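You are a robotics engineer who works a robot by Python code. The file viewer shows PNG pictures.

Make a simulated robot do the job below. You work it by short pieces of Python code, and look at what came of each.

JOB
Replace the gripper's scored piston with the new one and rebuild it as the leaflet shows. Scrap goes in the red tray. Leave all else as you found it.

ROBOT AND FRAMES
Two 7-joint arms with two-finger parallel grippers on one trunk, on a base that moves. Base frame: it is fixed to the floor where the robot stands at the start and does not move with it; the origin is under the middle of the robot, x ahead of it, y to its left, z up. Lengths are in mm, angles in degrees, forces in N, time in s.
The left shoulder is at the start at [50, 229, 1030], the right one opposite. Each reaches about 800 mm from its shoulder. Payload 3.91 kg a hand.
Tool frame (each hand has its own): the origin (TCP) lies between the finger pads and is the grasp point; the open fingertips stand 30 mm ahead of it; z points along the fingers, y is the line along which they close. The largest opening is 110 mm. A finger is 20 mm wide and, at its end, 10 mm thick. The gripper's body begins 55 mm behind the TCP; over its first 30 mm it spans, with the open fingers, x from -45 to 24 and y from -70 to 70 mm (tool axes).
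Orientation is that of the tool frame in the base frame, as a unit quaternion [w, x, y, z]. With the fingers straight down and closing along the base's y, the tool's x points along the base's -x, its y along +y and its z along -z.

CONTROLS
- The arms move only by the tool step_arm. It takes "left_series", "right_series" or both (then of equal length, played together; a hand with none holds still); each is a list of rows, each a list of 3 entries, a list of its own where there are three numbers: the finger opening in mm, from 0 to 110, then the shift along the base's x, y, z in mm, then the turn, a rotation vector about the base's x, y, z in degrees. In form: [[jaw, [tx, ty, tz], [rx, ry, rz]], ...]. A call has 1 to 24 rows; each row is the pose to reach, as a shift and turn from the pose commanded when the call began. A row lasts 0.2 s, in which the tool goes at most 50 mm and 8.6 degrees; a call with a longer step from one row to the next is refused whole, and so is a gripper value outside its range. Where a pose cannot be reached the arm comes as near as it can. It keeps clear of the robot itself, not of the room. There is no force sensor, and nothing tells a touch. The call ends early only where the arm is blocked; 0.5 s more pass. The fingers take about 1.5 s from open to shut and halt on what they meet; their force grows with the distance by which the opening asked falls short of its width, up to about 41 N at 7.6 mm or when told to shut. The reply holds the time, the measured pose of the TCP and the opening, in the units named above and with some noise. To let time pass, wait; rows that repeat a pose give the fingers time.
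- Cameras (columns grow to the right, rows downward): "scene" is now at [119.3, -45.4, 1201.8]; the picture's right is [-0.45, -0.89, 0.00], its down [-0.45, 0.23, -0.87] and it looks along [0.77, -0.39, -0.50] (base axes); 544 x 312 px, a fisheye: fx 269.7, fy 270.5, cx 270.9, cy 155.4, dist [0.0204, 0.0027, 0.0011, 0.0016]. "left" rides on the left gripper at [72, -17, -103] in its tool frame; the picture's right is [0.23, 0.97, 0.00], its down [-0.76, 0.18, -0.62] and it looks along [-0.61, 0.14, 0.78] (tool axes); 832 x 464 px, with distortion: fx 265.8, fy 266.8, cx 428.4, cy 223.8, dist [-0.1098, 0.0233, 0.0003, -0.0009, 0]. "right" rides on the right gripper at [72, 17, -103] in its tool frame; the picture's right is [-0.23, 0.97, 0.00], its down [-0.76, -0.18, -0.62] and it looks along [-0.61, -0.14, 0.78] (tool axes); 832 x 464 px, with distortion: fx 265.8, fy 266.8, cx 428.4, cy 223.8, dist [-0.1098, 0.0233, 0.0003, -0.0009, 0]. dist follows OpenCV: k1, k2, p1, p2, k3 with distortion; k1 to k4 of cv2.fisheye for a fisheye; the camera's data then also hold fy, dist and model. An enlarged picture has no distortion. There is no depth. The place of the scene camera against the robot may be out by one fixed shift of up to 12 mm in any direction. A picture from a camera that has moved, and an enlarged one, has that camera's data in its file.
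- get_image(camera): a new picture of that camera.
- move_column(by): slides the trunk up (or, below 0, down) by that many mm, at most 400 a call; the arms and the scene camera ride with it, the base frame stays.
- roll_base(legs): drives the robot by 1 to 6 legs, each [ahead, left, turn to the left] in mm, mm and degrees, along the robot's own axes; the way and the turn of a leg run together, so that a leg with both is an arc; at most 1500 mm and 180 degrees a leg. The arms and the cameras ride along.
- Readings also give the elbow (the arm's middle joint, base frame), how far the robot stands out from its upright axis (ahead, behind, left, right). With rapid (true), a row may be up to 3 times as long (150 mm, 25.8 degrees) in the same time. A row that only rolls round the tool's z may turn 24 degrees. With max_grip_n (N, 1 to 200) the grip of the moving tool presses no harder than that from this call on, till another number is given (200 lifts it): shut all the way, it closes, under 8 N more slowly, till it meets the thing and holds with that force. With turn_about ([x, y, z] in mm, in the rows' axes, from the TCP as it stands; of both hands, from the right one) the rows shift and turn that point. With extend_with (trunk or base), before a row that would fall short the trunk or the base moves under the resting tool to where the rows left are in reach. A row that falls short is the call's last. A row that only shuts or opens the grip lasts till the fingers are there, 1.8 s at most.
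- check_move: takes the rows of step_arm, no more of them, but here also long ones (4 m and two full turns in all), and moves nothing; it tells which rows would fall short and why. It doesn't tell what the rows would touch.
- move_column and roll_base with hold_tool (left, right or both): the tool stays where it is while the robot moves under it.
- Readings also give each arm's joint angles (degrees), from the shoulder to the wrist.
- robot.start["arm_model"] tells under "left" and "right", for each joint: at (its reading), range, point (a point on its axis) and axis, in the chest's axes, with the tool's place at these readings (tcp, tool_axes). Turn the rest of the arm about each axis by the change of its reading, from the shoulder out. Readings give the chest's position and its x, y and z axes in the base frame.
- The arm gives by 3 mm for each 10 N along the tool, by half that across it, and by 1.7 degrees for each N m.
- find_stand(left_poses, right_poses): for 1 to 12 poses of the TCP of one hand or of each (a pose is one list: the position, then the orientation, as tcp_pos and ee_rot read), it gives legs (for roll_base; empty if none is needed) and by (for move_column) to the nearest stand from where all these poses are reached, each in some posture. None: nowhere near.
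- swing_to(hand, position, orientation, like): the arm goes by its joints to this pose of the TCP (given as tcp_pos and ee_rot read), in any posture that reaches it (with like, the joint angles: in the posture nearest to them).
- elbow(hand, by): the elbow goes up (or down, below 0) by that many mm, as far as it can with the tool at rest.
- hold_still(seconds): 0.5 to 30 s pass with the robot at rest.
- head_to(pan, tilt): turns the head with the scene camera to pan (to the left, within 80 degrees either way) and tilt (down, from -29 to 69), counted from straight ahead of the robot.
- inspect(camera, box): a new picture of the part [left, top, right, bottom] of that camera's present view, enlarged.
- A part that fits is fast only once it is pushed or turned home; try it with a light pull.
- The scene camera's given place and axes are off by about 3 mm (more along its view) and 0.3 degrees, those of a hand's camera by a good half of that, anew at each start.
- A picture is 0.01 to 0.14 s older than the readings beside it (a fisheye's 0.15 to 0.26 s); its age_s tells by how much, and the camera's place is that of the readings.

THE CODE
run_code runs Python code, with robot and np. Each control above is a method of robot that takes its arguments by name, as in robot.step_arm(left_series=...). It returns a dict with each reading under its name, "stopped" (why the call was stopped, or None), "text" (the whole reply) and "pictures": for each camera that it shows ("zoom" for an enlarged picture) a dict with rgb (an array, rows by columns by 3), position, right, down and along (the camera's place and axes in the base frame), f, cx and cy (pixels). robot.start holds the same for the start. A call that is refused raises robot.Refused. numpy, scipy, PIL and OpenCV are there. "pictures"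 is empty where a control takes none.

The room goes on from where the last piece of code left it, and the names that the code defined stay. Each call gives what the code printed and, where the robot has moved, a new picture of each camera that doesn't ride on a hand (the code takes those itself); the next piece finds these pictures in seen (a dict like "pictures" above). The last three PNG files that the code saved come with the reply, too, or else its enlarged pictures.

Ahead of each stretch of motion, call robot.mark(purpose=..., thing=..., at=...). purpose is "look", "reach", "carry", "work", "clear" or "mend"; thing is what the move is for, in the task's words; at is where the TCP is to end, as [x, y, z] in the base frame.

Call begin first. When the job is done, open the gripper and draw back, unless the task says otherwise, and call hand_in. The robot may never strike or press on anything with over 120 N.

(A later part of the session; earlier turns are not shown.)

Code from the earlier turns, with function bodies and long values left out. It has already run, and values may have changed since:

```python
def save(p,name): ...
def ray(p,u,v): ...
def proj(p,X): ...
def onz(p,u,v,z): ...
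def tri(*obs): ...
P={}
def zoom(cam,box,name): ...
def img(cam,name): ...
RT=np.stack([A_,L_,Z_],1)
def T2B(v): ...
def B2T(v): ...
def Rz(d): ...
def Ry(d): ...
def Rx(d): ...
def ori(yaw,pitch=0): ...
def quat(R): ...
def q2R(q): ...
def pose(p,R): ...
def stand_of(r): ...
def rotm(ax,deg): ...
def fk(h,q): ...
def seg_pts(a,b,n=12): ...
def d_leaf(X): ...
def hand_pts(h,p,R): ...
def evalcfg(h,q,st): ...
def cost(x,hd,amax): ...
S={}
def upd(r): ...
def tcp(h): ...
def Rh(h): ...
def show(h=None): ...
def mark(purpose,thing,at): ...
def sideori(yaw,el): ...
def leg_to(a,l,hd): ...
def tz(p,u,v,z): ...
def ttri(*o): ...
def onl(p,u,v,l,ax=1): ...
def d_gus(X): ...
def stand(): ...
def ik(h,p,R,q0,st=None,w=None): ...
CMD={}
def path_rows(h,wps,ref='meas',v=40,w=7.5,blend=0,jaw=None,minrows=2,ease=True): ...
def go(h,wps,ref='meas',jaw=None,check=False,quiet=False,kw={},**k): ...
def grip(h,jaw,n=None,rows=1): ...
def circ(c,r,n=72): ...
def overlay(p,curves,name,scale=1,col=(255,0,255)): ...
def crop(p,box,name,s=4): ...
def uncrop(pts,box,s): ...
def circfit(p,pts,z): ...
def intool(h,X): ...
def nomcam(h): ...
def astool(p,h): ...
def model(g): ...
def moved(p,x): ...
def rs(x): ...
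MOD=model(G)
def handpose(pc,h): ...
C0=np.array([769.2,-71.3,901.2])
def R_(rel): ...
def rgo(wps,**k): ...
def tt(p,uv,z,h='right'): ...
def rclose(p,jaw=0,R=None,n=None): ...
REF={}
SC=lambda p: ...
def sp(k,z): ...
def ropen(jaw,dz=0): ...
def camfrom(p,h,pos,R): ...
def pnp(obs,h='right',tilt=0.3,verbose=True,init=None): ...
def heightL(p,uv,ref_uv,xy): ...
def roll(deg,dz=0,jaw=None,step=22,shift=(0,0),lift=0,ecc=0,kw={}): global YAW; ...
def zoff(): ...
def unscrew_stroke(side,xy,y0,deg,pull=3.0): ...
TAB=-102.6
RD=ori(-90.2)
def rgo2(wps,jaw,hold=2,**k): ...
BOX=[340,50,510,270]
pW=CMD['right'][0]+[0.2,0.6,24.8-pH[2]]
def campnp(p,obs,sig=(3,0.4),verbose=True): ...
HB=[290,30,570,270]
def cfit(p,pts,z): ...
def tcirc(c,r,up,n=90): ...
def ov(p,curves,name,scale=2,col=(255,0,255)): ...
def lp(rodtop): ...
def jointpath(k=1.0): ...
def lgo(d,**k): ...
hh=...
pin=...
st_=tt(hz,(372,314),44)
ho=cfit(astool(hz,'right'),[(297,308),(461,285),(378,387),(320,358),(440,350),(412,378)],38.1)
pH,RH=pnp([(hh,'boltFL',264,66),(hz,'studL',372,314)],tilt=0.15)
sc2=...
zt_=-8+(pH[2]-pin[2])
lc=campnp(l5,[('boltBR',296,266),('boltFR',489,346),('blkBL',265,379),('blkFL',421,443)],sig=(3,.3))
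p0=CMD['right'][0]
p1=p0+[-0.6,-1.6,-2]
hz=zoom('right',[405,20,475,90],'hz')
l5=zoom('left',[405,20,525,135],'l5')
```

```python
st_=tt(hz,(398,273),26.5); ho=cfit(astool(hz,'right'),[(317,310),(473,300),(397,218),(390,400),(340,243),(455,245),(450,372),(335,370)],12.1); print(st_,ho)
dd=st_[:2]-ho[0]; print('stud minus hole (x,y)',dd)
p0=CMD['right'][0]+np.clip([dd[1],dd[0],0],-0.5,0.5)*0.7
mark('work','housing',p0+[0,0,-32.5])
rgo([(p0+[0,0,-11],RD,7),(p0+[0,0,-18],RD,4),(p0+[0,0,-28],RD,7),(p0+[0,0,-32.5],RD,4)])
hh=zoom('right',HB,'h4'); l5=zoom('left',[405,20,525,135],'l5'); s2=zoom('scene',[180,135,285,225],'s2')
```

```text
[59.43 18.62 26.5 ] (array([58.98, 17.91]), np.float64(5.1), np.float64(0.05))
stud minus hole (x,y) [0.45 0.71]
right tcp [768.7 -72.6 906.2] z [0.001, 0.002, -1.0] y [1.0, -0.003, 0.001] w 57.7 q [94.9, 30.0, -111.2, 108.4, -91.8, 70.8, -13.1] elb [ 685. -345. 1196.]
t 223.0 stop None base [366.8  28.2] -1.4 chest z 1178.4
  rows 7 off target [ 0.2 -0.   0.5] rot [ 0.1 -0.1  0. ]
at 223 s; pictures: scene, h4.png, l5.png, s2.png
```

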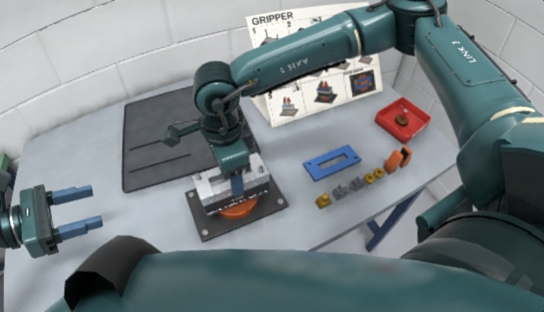

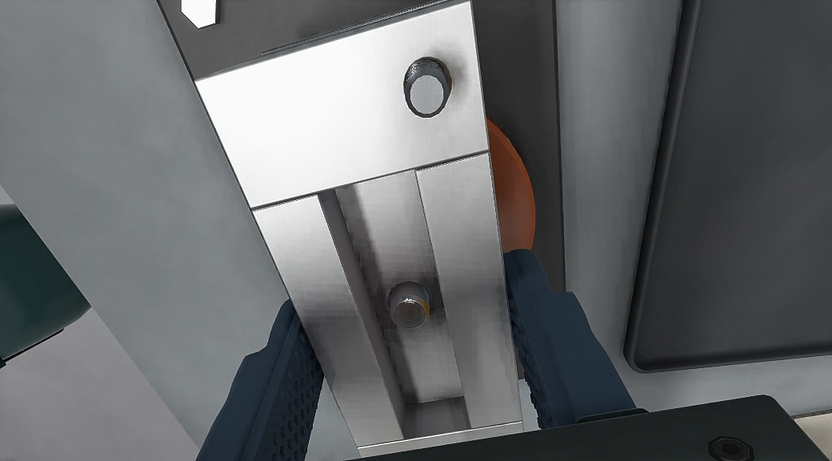

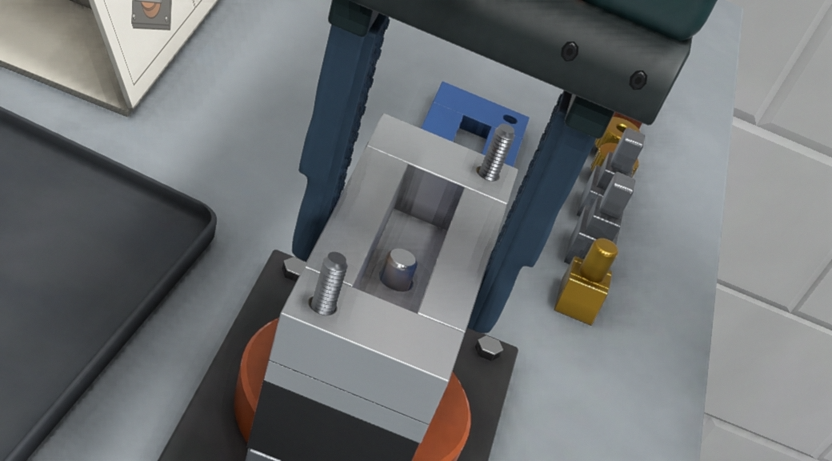

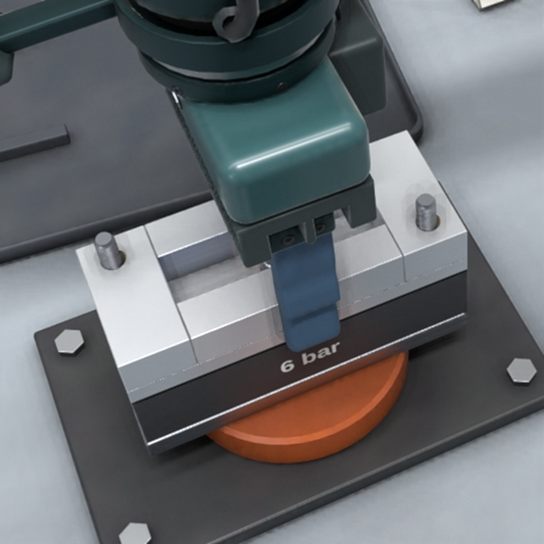

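```python
mark('clear','housing',CMD['right'][0]+[0,0,50])
ropen(72)
hr=zoom('right',HB,'h2'); hz=zoom('right',[400,150,460,210],'hz'); REF['rod2']=(hr,hz,CMD['right'])
mark('reach','wedge',sp('wedge',TAB+50))
rgo2([(CMD['right'][0]+[0,0,46],RD,25),(R_([-55,-110,60]),RD),(R_([-88,-170,15]),RD),(sp('wedge',-20),RD,28),(sp('wedge',TAB+50),RD,14)],jaw=28,hold=3,v=42)
hh=zoom('right',[330,30,530,270],'h4')
```

```text
open 71.7 off [-0.4 -1.8 -0.6] None
right tcp [ 677.  -246.7  846.9] z [0.0, 0.0, -1.0] y [1.0, -0.003, 0.0] w 28.5 q [91.9, 66.1, -123.7, 127.3, -110.1, 64.6, -25.5] elb [ 544. -480. 1170.]
t 226.5 stop None base [366.8  28.2] -1.4 chest z 1178.9
  rows 12 off [-1.2  0.6 -1.7]
at 226 s; pictures: scene, h2.png, hz.png, h4.png
```

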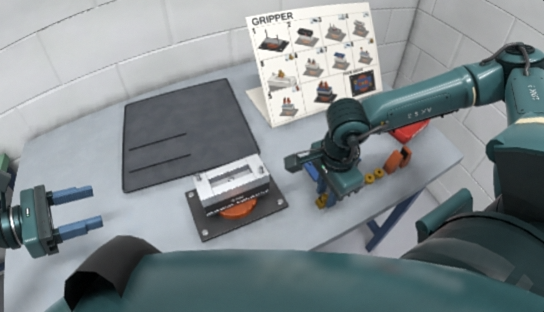

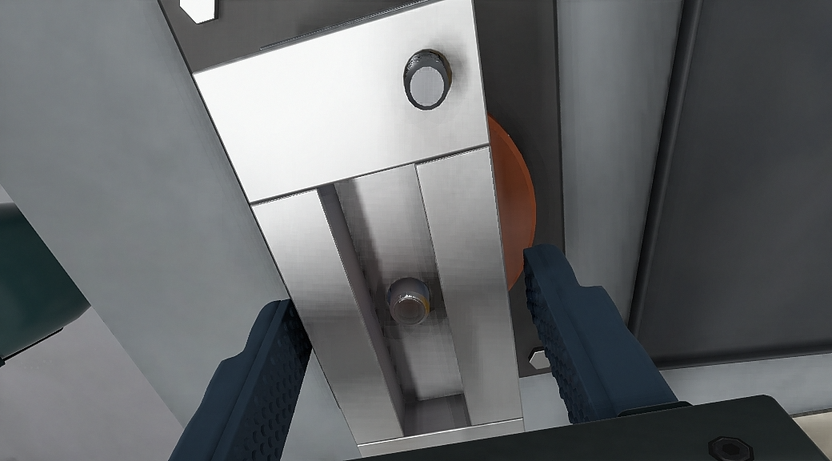

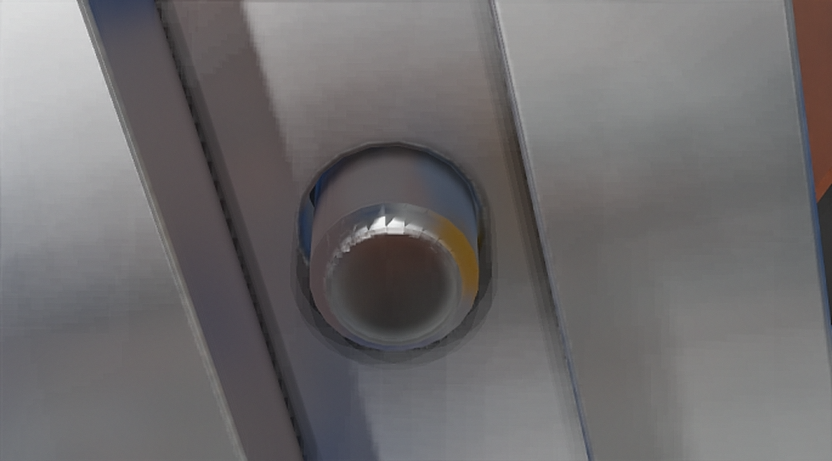

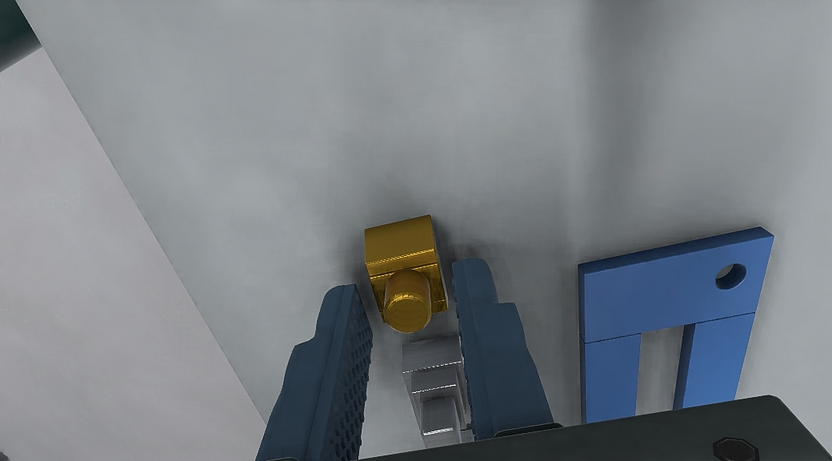

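```python
rclose(CMD['right'][0]+[0,0.4,0])
wg=zoom('right',[385,125,475,225],'h2')
if 11<S['right_width']<15:
    mark('carry','wedge',R_([0.5,0,47]))
    rgo([(sp('wedge',-25),RD,16),(R_([-86,-165,25]),RD),(R_([-60,-110,72]),RD),(R_([-5,-8,76]),RD),(R_([0.5,0,68]),RD,16),(R_([0.5,0,47]),RD,10)],v=40)
    hh=zoom('right',[330,30,530,270],'h4'); l5=zoom('left',[430,45,500,115],'l5')
```

```text
width 12.7 off [1.1 0.1 0.3] None t 227.4
right tcp [768.1 -71.7 948.6] z [0.0, 0.0, -1.0] y [1.0, -0.003, 0.0] w 12.7 q [100.1, 30.3, -109.4, 109.7, -86.5, 73.7, -13.7] elb [ 680. -346. 1222.]
t 230.3 stop None base [366.8  28.2] -1.4 chest z 1179.3
  rows 12 off target [-0.6 -0.4  0.4] rot [0. 0. 0.]
at 230 s; pictures: scene, h2.png, h4.png, l5.png
```

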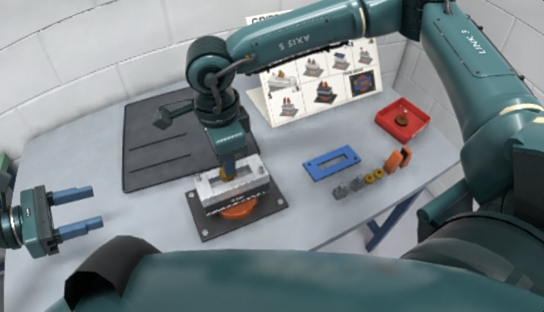

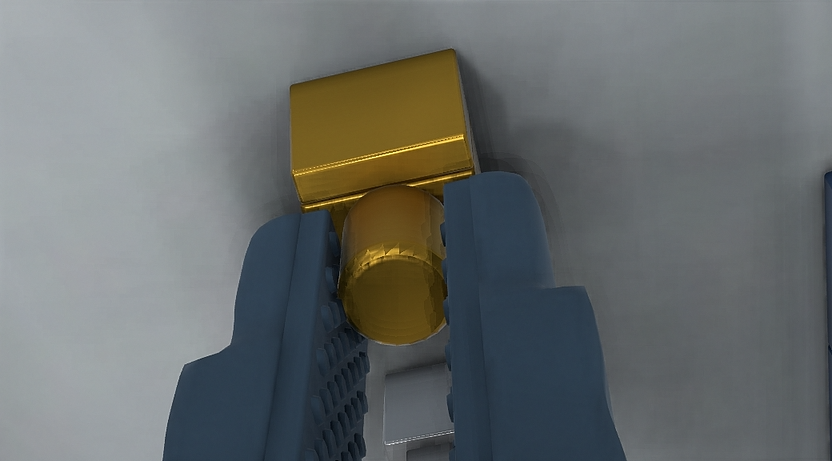

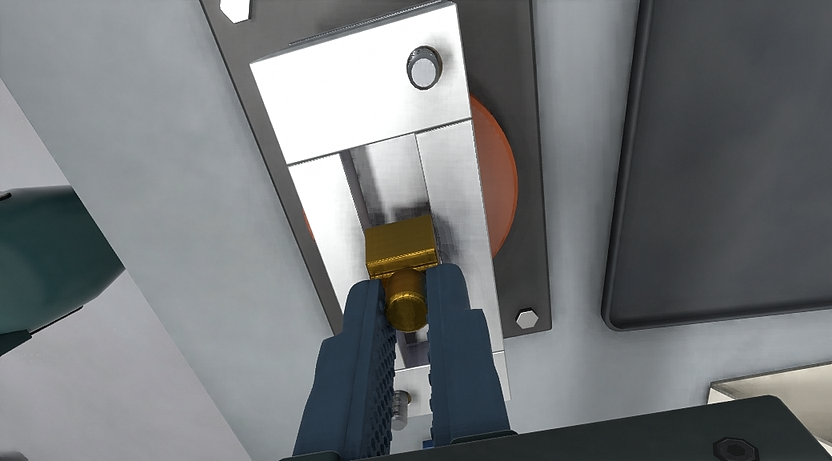

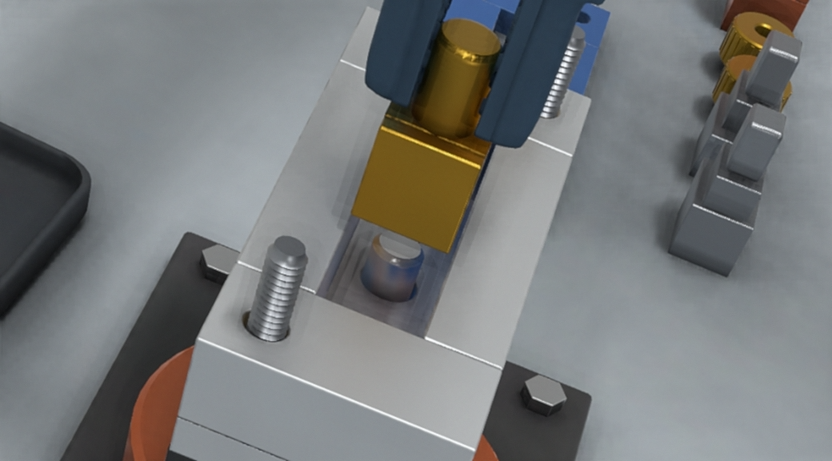

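```python
hr,hz,cm_=REF['rod2']
pr,Rr=pnp([(hr,'studL',427,87),(hr,'boltFL',199,6),(hr,'housFL',193,74),(hr,'holeL',427,78),(hr,'housBR',523,431),(hz,'holeC',392,232)],tilt=0.2,init=(cm_[0]-C0,RT.T@RD))
c_=camfrom(hz,'right',pr,Rr); ROD=onz(c_,392,287,-16.3); print('rod',ROD,'hole',cfit(c_,[(299,235),(484,225),(392,143),(330,168),(455,165)],-26))
pH,RH=pnp([(hh,'boltBR',527,318),(hh,'studL',424,72),(hh,'studR',400,423),(hh,'housFL',249,64),(hh,'housBL',455,3),(hh,'holeL',423,66)],tilt=0.2)
kn=tt(wg,(393,301),18.6); ft=np.array([tt(wg,(290,85),50.2),tt(wg,(457,48),50.2)]); print('knob in hand',kn,'foot',ft)
wc=np.array([ft[:,0].mean()-15.7,ft[:,1].mean(),50.2])
print('knob',pH+RH@kn,'foot centre',pH+RH@wc)
```

```text
hand [-0.36 -1.15  5.87] minus cmd [-0.71  0.13  1.37] rot [-0.45 -0.91 -0.23] res [2.7, 6.5, -3.0, 1.5, 1.3, 6.3, -1.2, 2.2, 6.7, 32.0, -1.8, -12.5]
rod [  0.    -0.04 -16.3 ] hole (array([-0.04, -0.76]), np.float64(6.97), np.float64(0.09))
hand [ 0.64  0.86 48.15] minus cmd [0.14 0.86 1.15] rot [ 0.01 -0.04  0.11] res [0.2, 0.0, 0.2, 1.2, -0.1, 0.4, 0.6, -0.4, -0.8, -0.3, -0.0, -0.9]
knob in hand [ 2.08 -0.8  18.6 ] foot [[ 18.36 -10.97  50.2 ]
 [ 18.12  11.23  50.2 ]]
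knob [-0.15  2.95 29.55] foot centre [ 0.8   3.41 -2.05]
at 230 s; pictures: none, as the robot has not moved
```

```python
pr,Rr=pnp([(hr,'studL',427,87),(hr,'boltFL',199,6),(hr,'housFL',193,74),(hr,'holeL',427,78),(hz,'holeC',392,232)],tilt=0.2,init=(cm_[0]-C0,RT.T@RD))
c_=camfrom(hz,'right',pr,Rr); ROD=onz(c_,392,287,-16.3); print('rod',ROD,'hole',cfit(c_,[(299,235),(484,225),(392,143),(330,168),(455,165)],-26))
WIN=np.array([2.25,0,50.2])
d=ROD-(pH+RH@WIN); print(d)
p0=CMD['right'][0]+[d[0],d[1],0]
rgo([(p0+[0,0,-2],RD,3),(p0+[0,0,-11.5],RD,5)])
hh=zoom('right',[330,30,530,270],'h4'); l5=zoom('left',[430,45,500,115],'l5')
```

```text
hand [-0.15 -2.24  2.82] minus cmd [-0.5  -0.96 -1.68] rot [0.39 0.   0.07] res [2.1, 1.9, 1.0, 0.1, -2.4, 0.9, -0.2, -1.1, -0.2, -0.7]
rod [  0.3    0.92 -16.3 ] hole (array([0.08, 0.2 ]), np.float64(6.82), np.float64(0.1))
[ -0.38  -2.2  -14.25]
right tcp [768.3 -73.4 938. ] z [0.005, -0.003, -1.0] y [1.0, -0.001, 0.005] w 12.7 q [99.0, 30.5, -110.2, 109.9, -88.0, 72.8, -13.3] elb [ 681. -349. 1217.]
t 231.3 stop None base [366.8  28.1] -1.4 chest z 1179.3
  rows 4 off target [-0.   0.1  1.3] rot [-0.3 -0.2  0.1]
at 231 s; pictures: scene, h4.png, l5.png
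```

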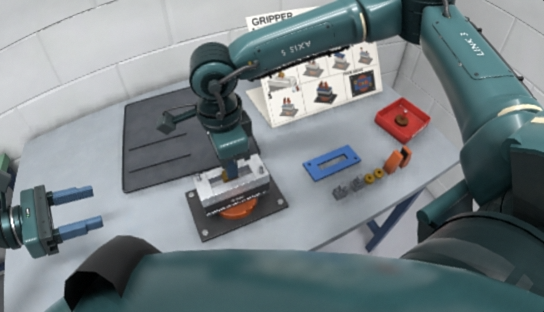

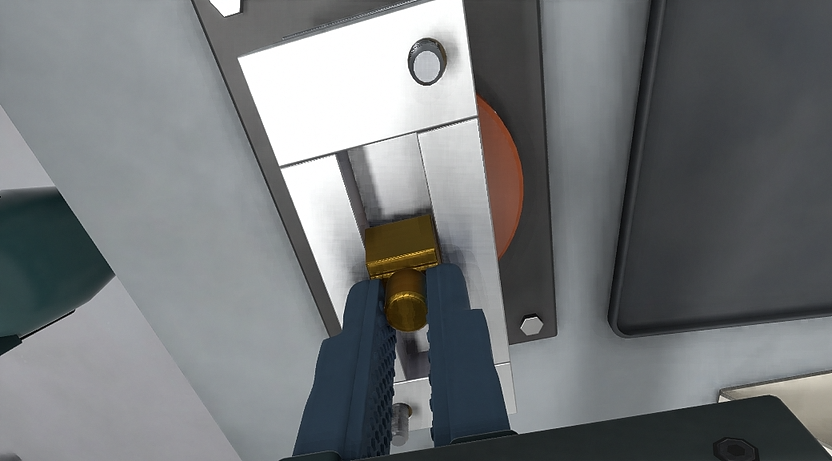

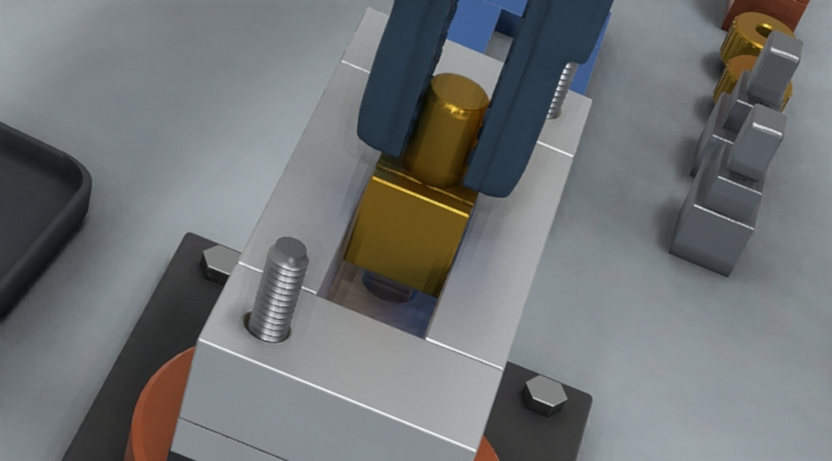

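```python
pH,RH=pnp([(hh,'boltBR',531,325),(hh,'studL',427,68),(hh,'studR',401,437),(hh,'housFL',238,57),(hh,'holeL',427,61),(hh,'housBR',514,413)],tilt=0.2)
print('wedge foot',pH+RH@WIN)
p_=REF['wedge_up14']; p2,R2=pnp([(p_,'boltBR',530,324),(p_,'studL',426,73),(p_,'studR',400,435),(p_,'housFL',241,61),(p_,'holeL',425,66),(p_,'housBR',513,410)],tilt=0.2,init=(pW-C0+[0,0,14],RT.T@RD))
f2=np.array([tt(p_,(365,233),50.2),tt(p_,(432,218),50.2)]); f1=np.array([tt(hh,(364,229),50.2),tt(hh,(431,214),50.2)]); print(f1,f2,'then foot',p2+R2@np.array([f2[:,0].mean()-15.7,0,50.2]))
```

```text
hand [ 0.02 -1.19 37.07] minus cmd [-0.1   1.01  1.57] rot [-0.01  0.06  0.47] res [0.1, 0.7, 0.8, 0.6, -2.3, 2.2, 0.5, 0.2, -0.9, -0.7, 1.5, -3.0]
wedge foot [ -0.04   1.05 -13.13]
hand [ 0.51 -0.03 39.64] minus cmd [-0.69 -0.63  1.07] rot [-0.04  0.08  0.42] res [-0.2, 0.8, 0.3, 0.4, -1.4, 1.5, 0.4, 0.9, -0.1, -1.3, 0.8, -2.2]
[[ 18.35 -11.34  50.2 ]
 [ 18.16  11.08  50.2 ]] [[ 16.98 -11.41  50.2 ]
 [ 16.8   11.13  50.2 ]] then foot [  0.43   1.13 -10.56]
at 231 s; pictures: none, as the robot has not moved
```

```python
p0=CMD['right'][0]+[0.25,0,0]
mark('work','wedge',p0+[0,0,-15.5])
rgo([(p0+[0,0,-15.5],RD,3.5)])
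hh=zoom('right',[330,30,530,270],'h4'); l5=zoom('left',[430,45,500,115],'l5')
```

```text
right tcp [768.9 -73.1 925.8] z [0.0, 0.0, -1.0] y [1.0, -0.0, 0.0] w 12.7 q [97.6, 30.2, -110.8, 109.2, -89.2, 71.8, -13.4] elb [ 681. -349. 1208.]
t 232.7 stop None base [366.8  28.1] -1.4 chest z 1179.9
  rows 6 off target [0.3 0.4 4.6] rot [0.  0.  0.2]
at 233 s; pictures: scene, h4.png, l5.png
```

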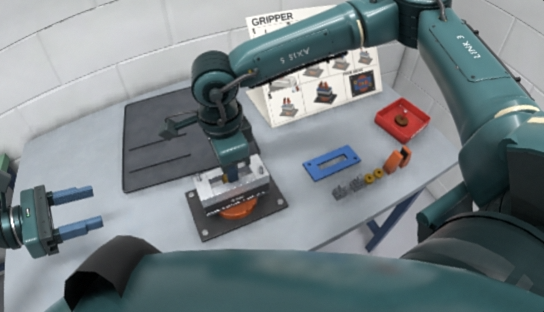

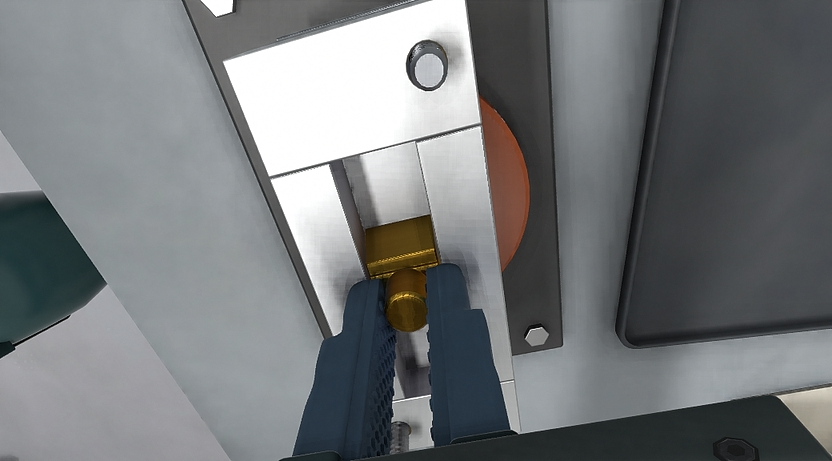

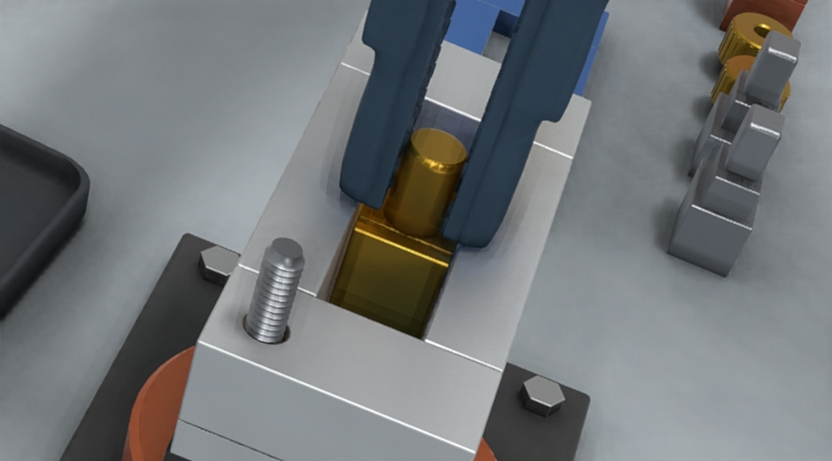

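```python
pH,RH=pnp([(hh,'boltBR',536,335),(hh,'studL',429,71),(hh,'housFL',223,62),(hh,'holeL',427,65)],tilt=0.2)
print('wedge foot',pH+RH@WIN)
lc=campnp(l5,[('boltFR',545,393),('studL',287,250),('housBL',196,342),('housFR',591,100),('housFL',477,452)])
o,d=ray(lc,440,147); s=((np.array([0.3,0.9])-o[:2])@d[:2])/(d[:2]@d[:2]); kz=o+s*d; print('knob top',kz)
if abs((pH+RH@WIN)[2]+25.3)<1.2:
    mark('clear','wedge',CMD['right'][0]+[0,0,40])
    rgo([(CMD['right'][0]+[0,0,2.8],RD)],quiet=True)
    ropen(28)
    mark('reach','left slide',sp('slideL',TAB+61.6))
    rgo([(CMD['right'][0]+[0,0,32],RD,22),(R_([-55,-120,58]),RD),(R_([-88,-210,20]),RD),(sp('slideL',-10),RD,28),(sp('slideL',TAB+61.6),RD,14)],v=42)
    hh=zoom('right',BOX,'h4'); l6=zoom('left',[430,45,500,115],'l6'); s2=zoom('scene',[200,150,260,205],'s2')
```

```text
hand [-0.48 -1.55 25.25] minus cmd [-0.86  0.65  5.25] rot [-0.05 -0.13  0.05] res [0.5, 0.7, -0.3, 1.6, 0.5, -0.3, -0.4, -1.8]
wedge foot [ -0.37   0.66 -24.96]
cam [-0.43  1.4   0.04 -0.12 -0.4  -0.15] res [0.7, -1.4, 0.8, -3.2, -0.3, 1.7, -0.7, 1.4, -0.4, 1.4]
knob top [-0.87  0.86  6.25]
open 27.5 off [2.  0.9 2.6] None
right tcp [ 681.  -290.4  862.1] z [0.0, 0.0, -1.0] y [1.0, -0.0, 0.0] w 27.7 q [94.6, 74.9, -123.0, 126.1, -106.8, 66.5, -36.7] elb [ 499. -499. 1177.]
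t 236.8 stop None base [366.8  28.2] -1.4 chest z 1180.3
  rows 12 off target [ 2.8 -1.1  1.9] rot [0.  0.  0.2]
at 237 s; pictures: scene, h4.png, l6.png, s2.png
```

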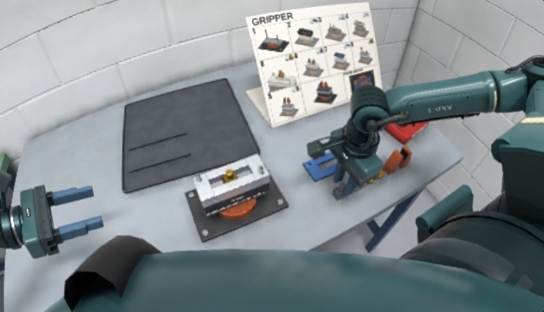

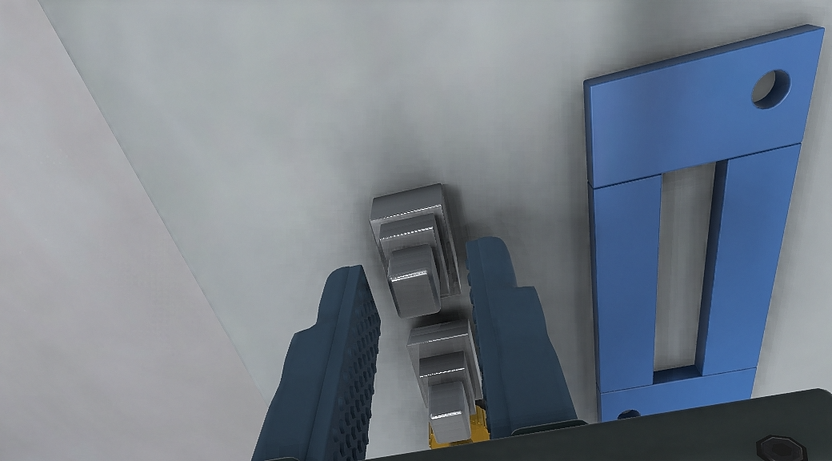

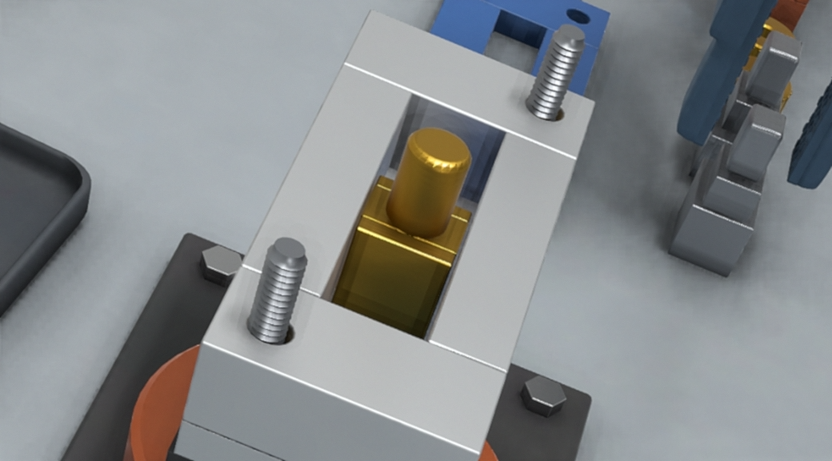

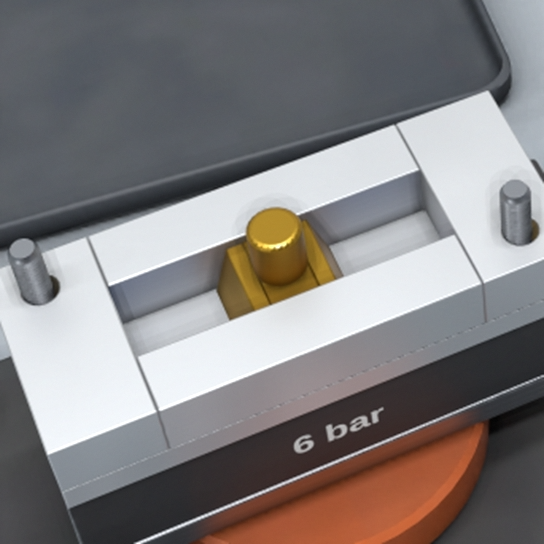

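```python
rclose(CMD['right'][0]+[-1.0,0.8,-1.2])
SB=[385,120,475,225]
sg=zoom('right',SB,'h2')
if 9<S['right_width']<13:
    mark('carry','left slide',R_([-1,27,58]))
    rgo([(sp('slideL',-15),RD,16),(R_([-86,-200,35]),RD),(R_([-55,-110,84]),RD),(R_([-5,18,88]),RD),(R_([-1.2,27,78]),RD,16),(R_([-1.2,27,58]),RD,10)],v=40)
    hh=zoom('right',[330,30,530,270],'h4'); l5=zoom('left',[425,45,500,125],'l5'); s2=zoom('scene',[190,150,250,205],'s2')
```

```text
width 11.4 off [ 2.6 -0.   0.9] None t 237.3
right tcp [768.5 -42.1 959.5] z [0.001, 0.002, -1.0] y [1.0, -0.001, 0.001] w 11.3 q [100.3, 25.9, -106.9, 107.8, -84.8, 75.5, -11.1] elb [ 690. -326. 1224.]
t 240.5 stop None base [366.8  28.2] -1.4 chest z 1178.8
  rows 14 off target [1.5 2.2 0.3] rot [ 0.1 -0.1  0.1]
at 241 s; pictures: scene, h4.png, l5.png, s2.png
```

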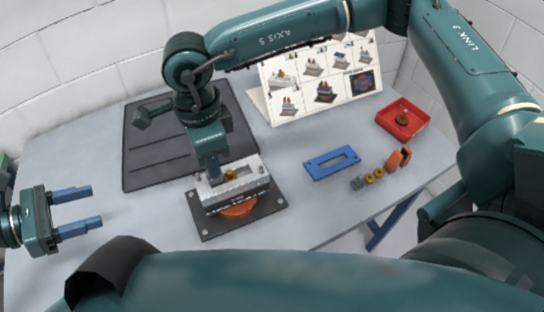

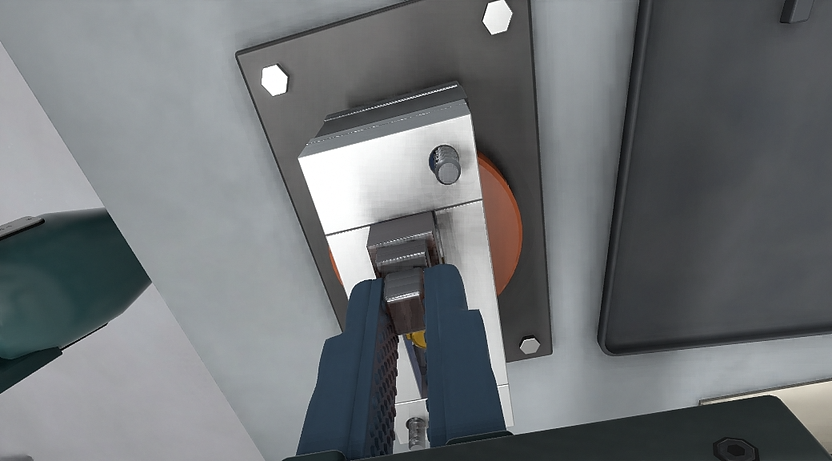

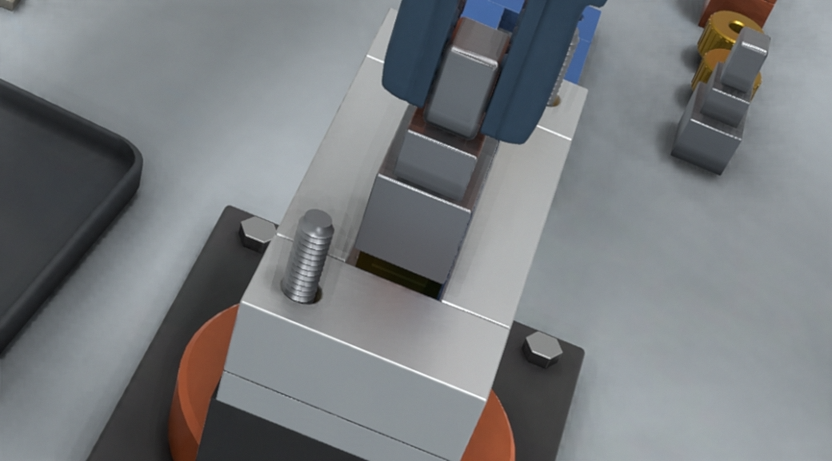

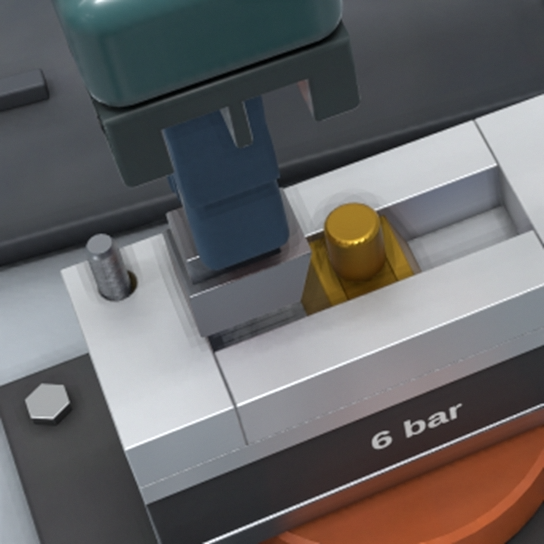

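```python
for s,sa,sl in (('FL',-1,1),('FR',-1,-1),('BL',1,1),('BR',1,-1)): MOD['seam'+s]=np.array([29*sa,42.5*sl,-8.])
pH,RH=pnp([(hh,'housFL',298,157),(hh,'housBL',470,113),(hh,'holeL',445,160),(hh,'housBR',513,425),(hh,'seamFL',326,235),(hh,'seamBL',481,200),(hh,'seamBR',508,385)],tilt=0.15)
pF,RF=pnp([(hh,'boltFL',274,79),(hh,'boltBL',497,16),(hh,'boltBR',530,345),(hh,'studL',449,172)],tilt=0.15)
hz=zoom('right',SB,'hz')
```

```text
hand [ 0.14 29.18 58.48] minus cmd [1.34 2.18 0.48] rot [0.07 0.02 0.64] res [-0.4, 0.3, 1.2, 0.6, -1.4, -0.1, 0.2, 0.4, -0.9, 0.4, 1.8, -0.2, -0.5, -1.8]
hand [-0.92 28.14 57.46] minus cmd [ 0.28  1.14 -0.54] rot [-0.09 -0.04  0.31] res [0.2, 0.5, 0.4, -0.1, -0.1, 0.4, -0.4, -0.5]
at 241 s; pictures: hz.png
```

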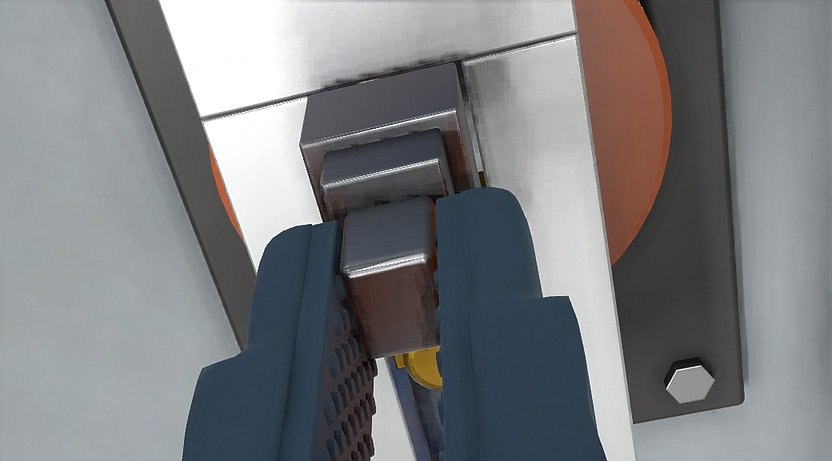

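```python
zs=pH[2]+8
for zb in (60.5,62,63.5): print(zb,[tt(hz,uv,zb).round(2).tolist() for uv in [(308,94),(456,62)]],[tt(hz,uv,zb-17.3).round(2).tolist() for uv in [(301,147),(463,107)]])
print('seam',[tt(hz,uv,zs).round(2).tolist() for uv in [(202,120),(463,61),(577,34)]])
```

```text
60.5 [[15.62, -10.81, 60.5], [15.25, 11.13, 60.5]] [[14.98, -10.74, 43.2], [15.4, 11.53, 43.2]]
62 [[15.09, -11.07, 62.0], [14.71, 11.07, 62.0]] [[14.38, -11.03, 44.7], [14.8, 11.46, 44.7]]
63.5 [[14.56, -11.33, 63.5], [14.18, 11.01, 63.5]] [[13.78, -11.33, 46.2], [14.21, 11.4, 46.2]]
seam [[13.33, -28.81, 66.48], [13.03, 11.93, 66.48], [13.08, 28.93, 66.48]]
at 241 s; pictures: none, as the robot has not moved
```

```python
p0=CMD['right'][0]+[0,-2.2,0]
mark('work','left slide',p0+[0,0,-24])
rgo([(p0+[0,0,-1],RD,2),(p0+[0,0,-10],RD,4)])
hz=zoom('right',SB,'hz'); s2=zoom('scene',[190,150,250,205],'s2')
```

```text
right tcp [767.4 -46.5 955.7] z [0.001, 0.002, -1.0] y [1.0, -0.001, 0.001] w 11.3 q [99.8, 26.3, -107.3, 107.9, -85.4, 75.1, -11.4] elb [ 689. -329. 1224.]
t 241.6 stop None base [366.8  28.1] -1.4 chest z 1178.1
  rows 5 off target [0.4 0.  6.5] rot [ 0.1 -0.1  0.1]
at 242 s; pictures: scene, hz.png, s2.png
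```

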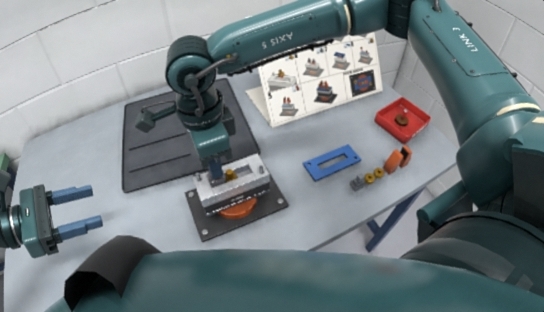

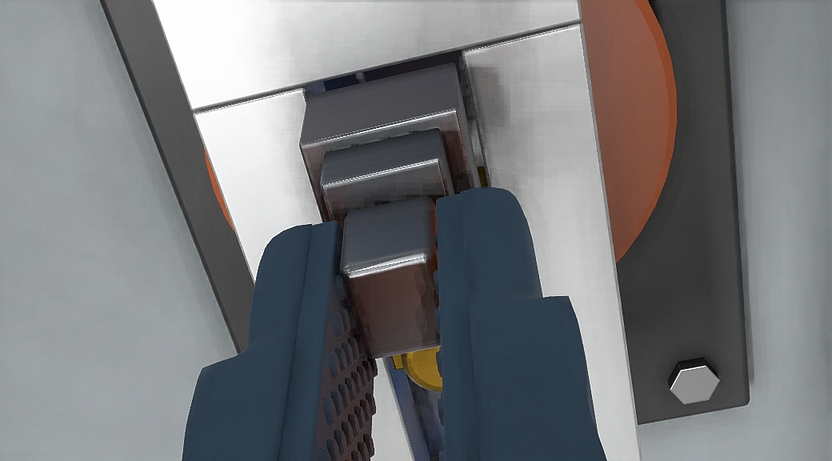

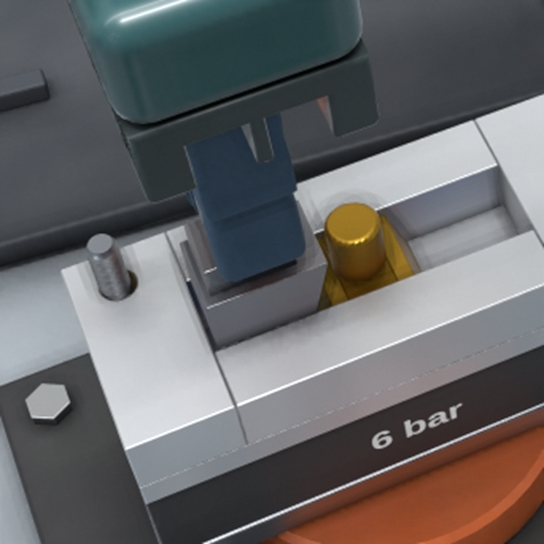

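```python
for zs in (62,63): print(zs,'seam',[tt(hz,uv,zs).round(2).tolist() for uv in [(193,110),(303,88),(463,51),(580,22)]],'foot',[tt(hz,uv,zs).round(2).tolist() for uv in [(308,94),(457,62)]])
print('back edge',[tt(hz,uv,62).round(2).tolist() for uv in [(489,187),(476,115)]],'front edge',[tt(hz,uv,62).round(2).tolist() for uv in [(383,360),(413,458)]])
z1=zoom('right',[395,125,445,165],'z1'); l5=zoom('left',[440,60,480,100],'l5'); s3=zoom('scene',[205,165,235,195],'s3')
```

```text
62 seam [[16.68, -28.35, 62.0], [16.12, -11.53, 62.0], [16.04, 12.37, 62.0], [16.25, 29.29, 62.0]] foot [[15.09, -11.07, 62.0], [14.68, 11.21, 62.0]]
63 seam [[16.34, -28.63, 63.0], [15.77, -11.71, 63.0], [15.69, 12.34, 63.0], [15.9, 29.36, 63.0]] foot [[14.74, -11.24, 63.0], [14.33, 11.17, 63.0]]
back edge [[-5.51, 12.07, 62.0], [6.28, 12.34, 62.0]] front edge [[-32.92, -11.75, 62.0], [-55.19, -11.63, 62.0]]
at 242 s; pictures: z1.png, l5.png, s3.png
```

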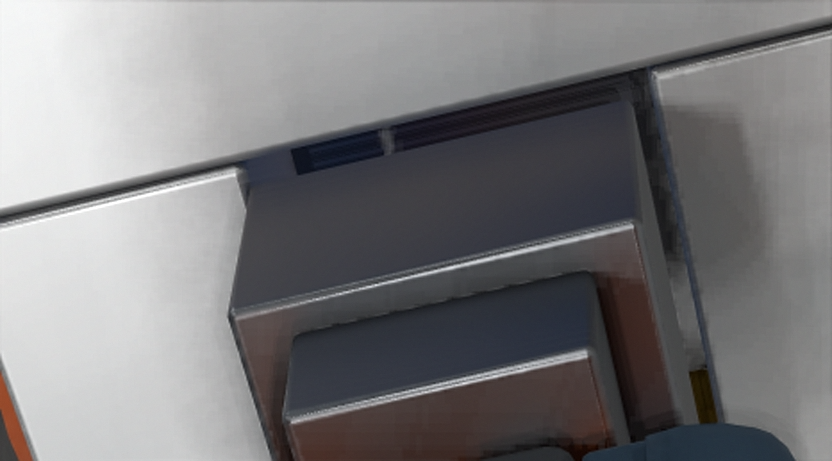

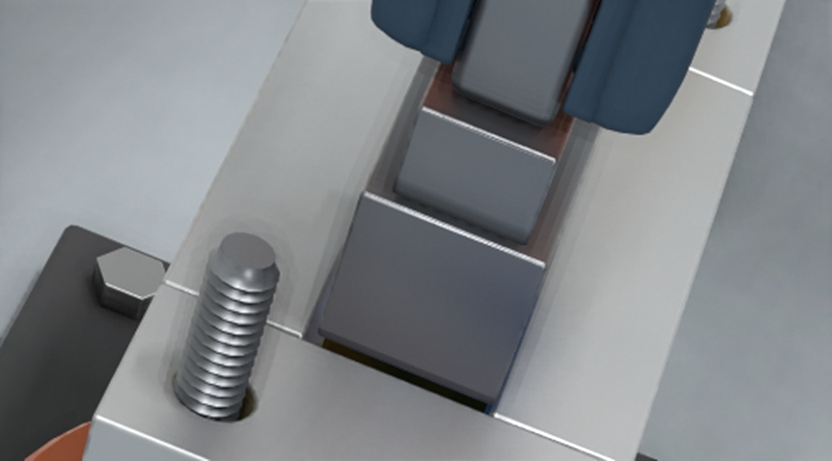

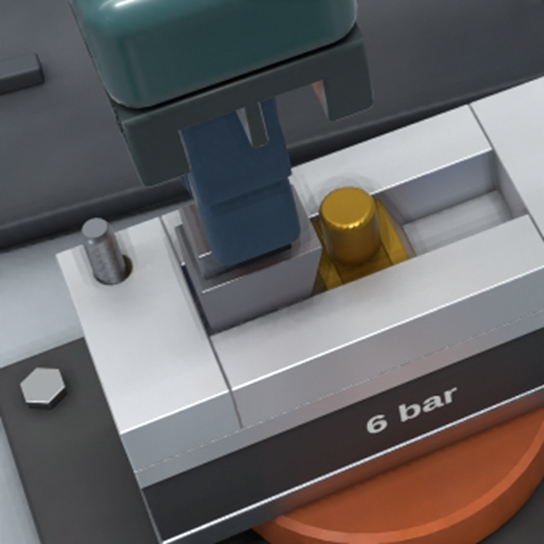

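```python
mark('mend','left slide',CMD['right'][0]+[0.6,0.3,7.5])
p0=CMD['right'][0]
rgo([(p0+[0.1,0,6.5],RD,5),(p0+[0.6,0.3,7.5],RD,2)])
hz=zoom('right',SB,'hz'); l5=zoom('left',[440,60,480,100],'l5'); s3=zoom('scene',[205,165,235,195],'s3')
```

```text
right tcp [767.8 -46.6 955.8] z [0.001, 0.002, -1.0] y [1.0, -0.001, 0.001] w 11.3 q [99.9, 26.4, -107.2, 107.9, -85.4, 75.2, -11.5] elb [ 688. -326. 1220.]
t 242.5 stop None base [366.8  28.1] -1.4 chest z 1176.7
  rows 3 off target [ 0.2 -0.4 -0.9] rot [ 0.1 -0.1  0.1]
at 242 s; pictures: scene, hz.png, l5.png, s3.png
```

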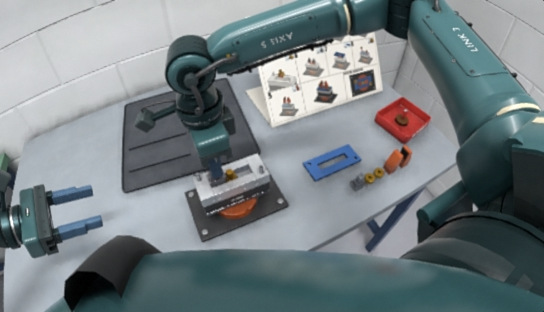

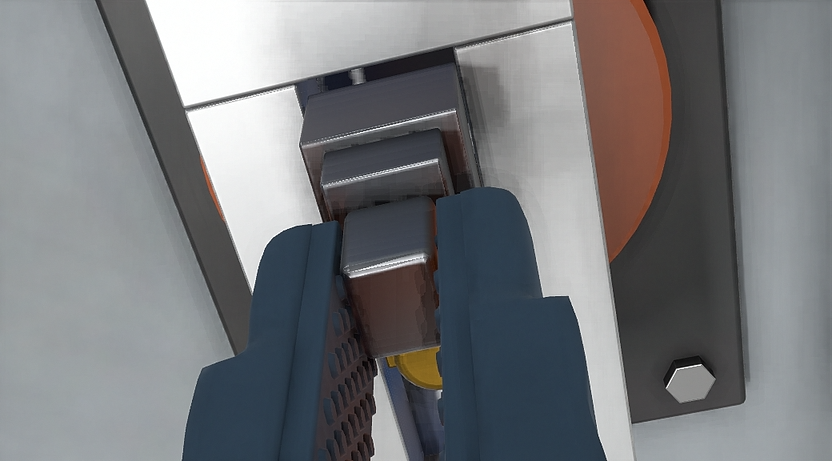

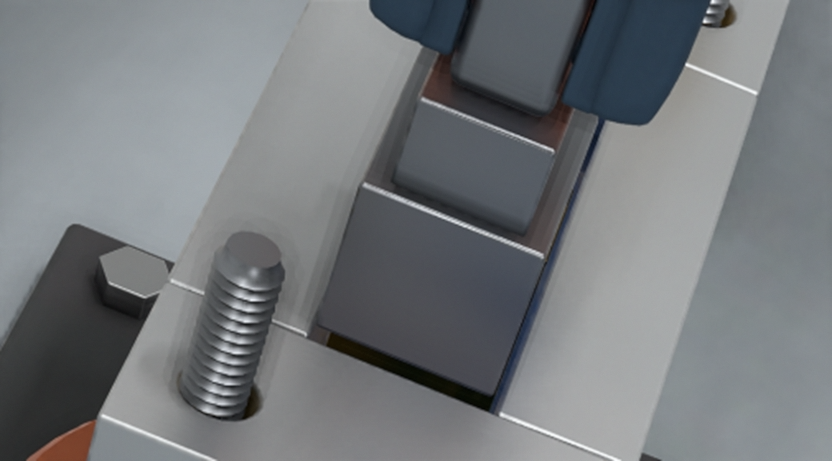

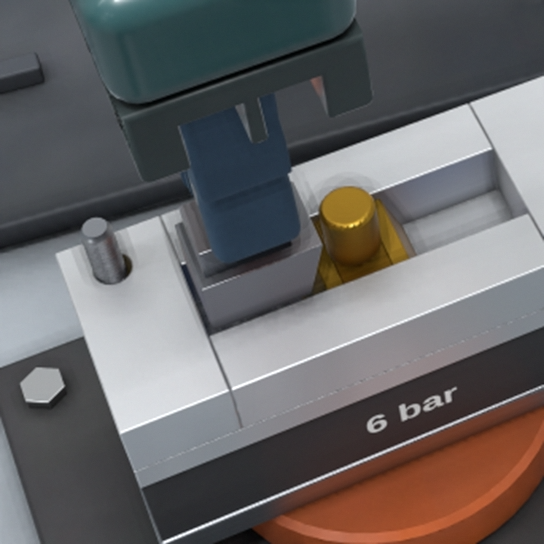

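```python
for zs in (63.2,): print(zs,'seam',[tt(hz,uv,zs).round(2).tolist() for uv in [(184,108),(294,86),(455,48),(572,19)]],'foot',[tt(hz,uv,62).round(2).tolist() for uv in [(308,94),(457,62)]])
p0=CMD['right'][0]+[-0.6,0.7,0]
rgo([(p0+[0,0,-0.2],RD,1),(p0+[0,0,-5],RD,2.5)])
hz=zoom('right',SB,'hz'); l5=zoom('left',[440,60,480,100],'l5')
```

```text
63.2 seam [[16.87, -29.89, 63.2], [16.3, -12.95, 63.2], [16.31, 11.3, 63.2], [16.51, 28.32, 63.2]] foot [[15.09, -11.07, 62.0], [14.68, 11.21, 62.0]]
right tcp [768.1 -46.2 951.8] z [0.001, 0.002, -1.0] y [1.0, -0.001, 0.001] w 11.3 q [99.4, 26.3, -107.5, 108.0, -86.0, 74.8, -11.2] elb [ 687. -329. 1218.]
t 243.5 stop None base [366.8  28.2] -1.4 chest z 1176.9
  rows 4 off target [ 1.1 -0.7  0.1] rot [ 0.1 -0.1  0.1]
at 244 s; pictures: scene, hz.png, l5.png
```

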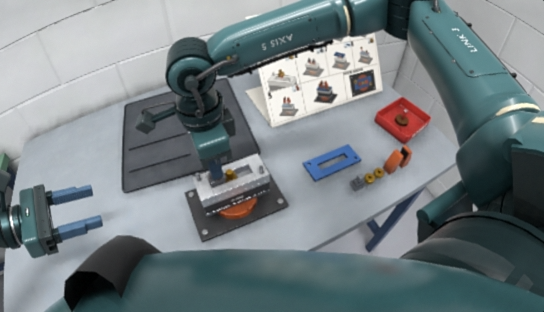

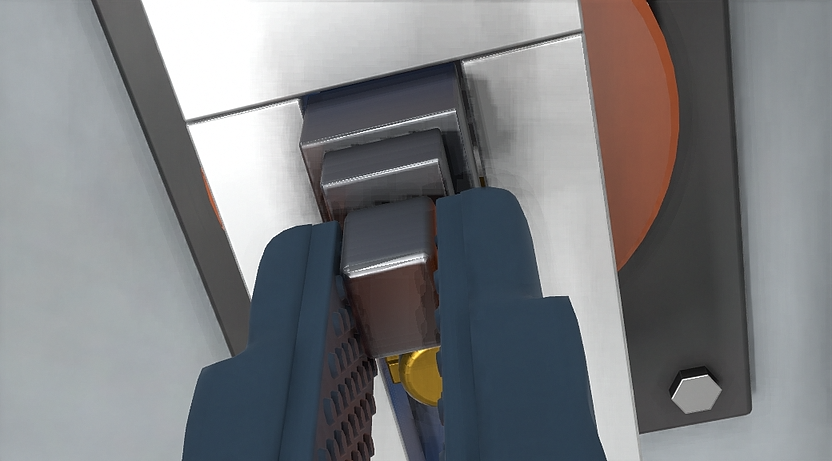

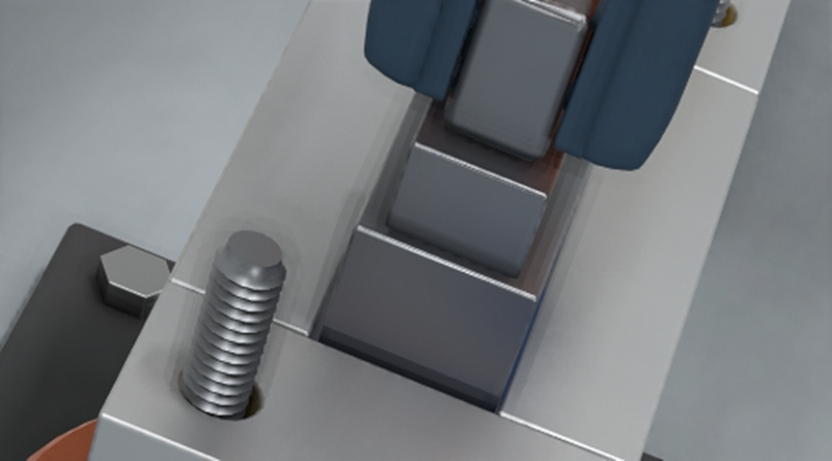

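```python
p0=CMD['right'][0]
mark('work','left slide',p0+[0,0,-16.2])
rgo([(p0+[0,0,-16.2],RD,4.5)])
hh=zoom('right',BOX,'h4'); l5=zoom('left',[425,45,500,125],'l5'); s2=zoom('scene',[200,150,260,205],'s2')
```

```text
right tcp [767.2 -44.8 937.7] z [0.001, 0.002, -1.0] y [1.0, -0.001, 0.001] w 11.3 q [97.9, 25.7, -108.4, 107.5, -87.7, 73.7, -10.7] elb [ 691. -324. 1212.]
t 244.8 stop None base [366.8  28.2] -1.4 chest z 1177.0
  rows 5 off target [0.2 0.7 2.2] rot [ 0.1 -0.1  0.1]
at 245 s; pictures: scene, h4.png, l5.png, s2.png
```

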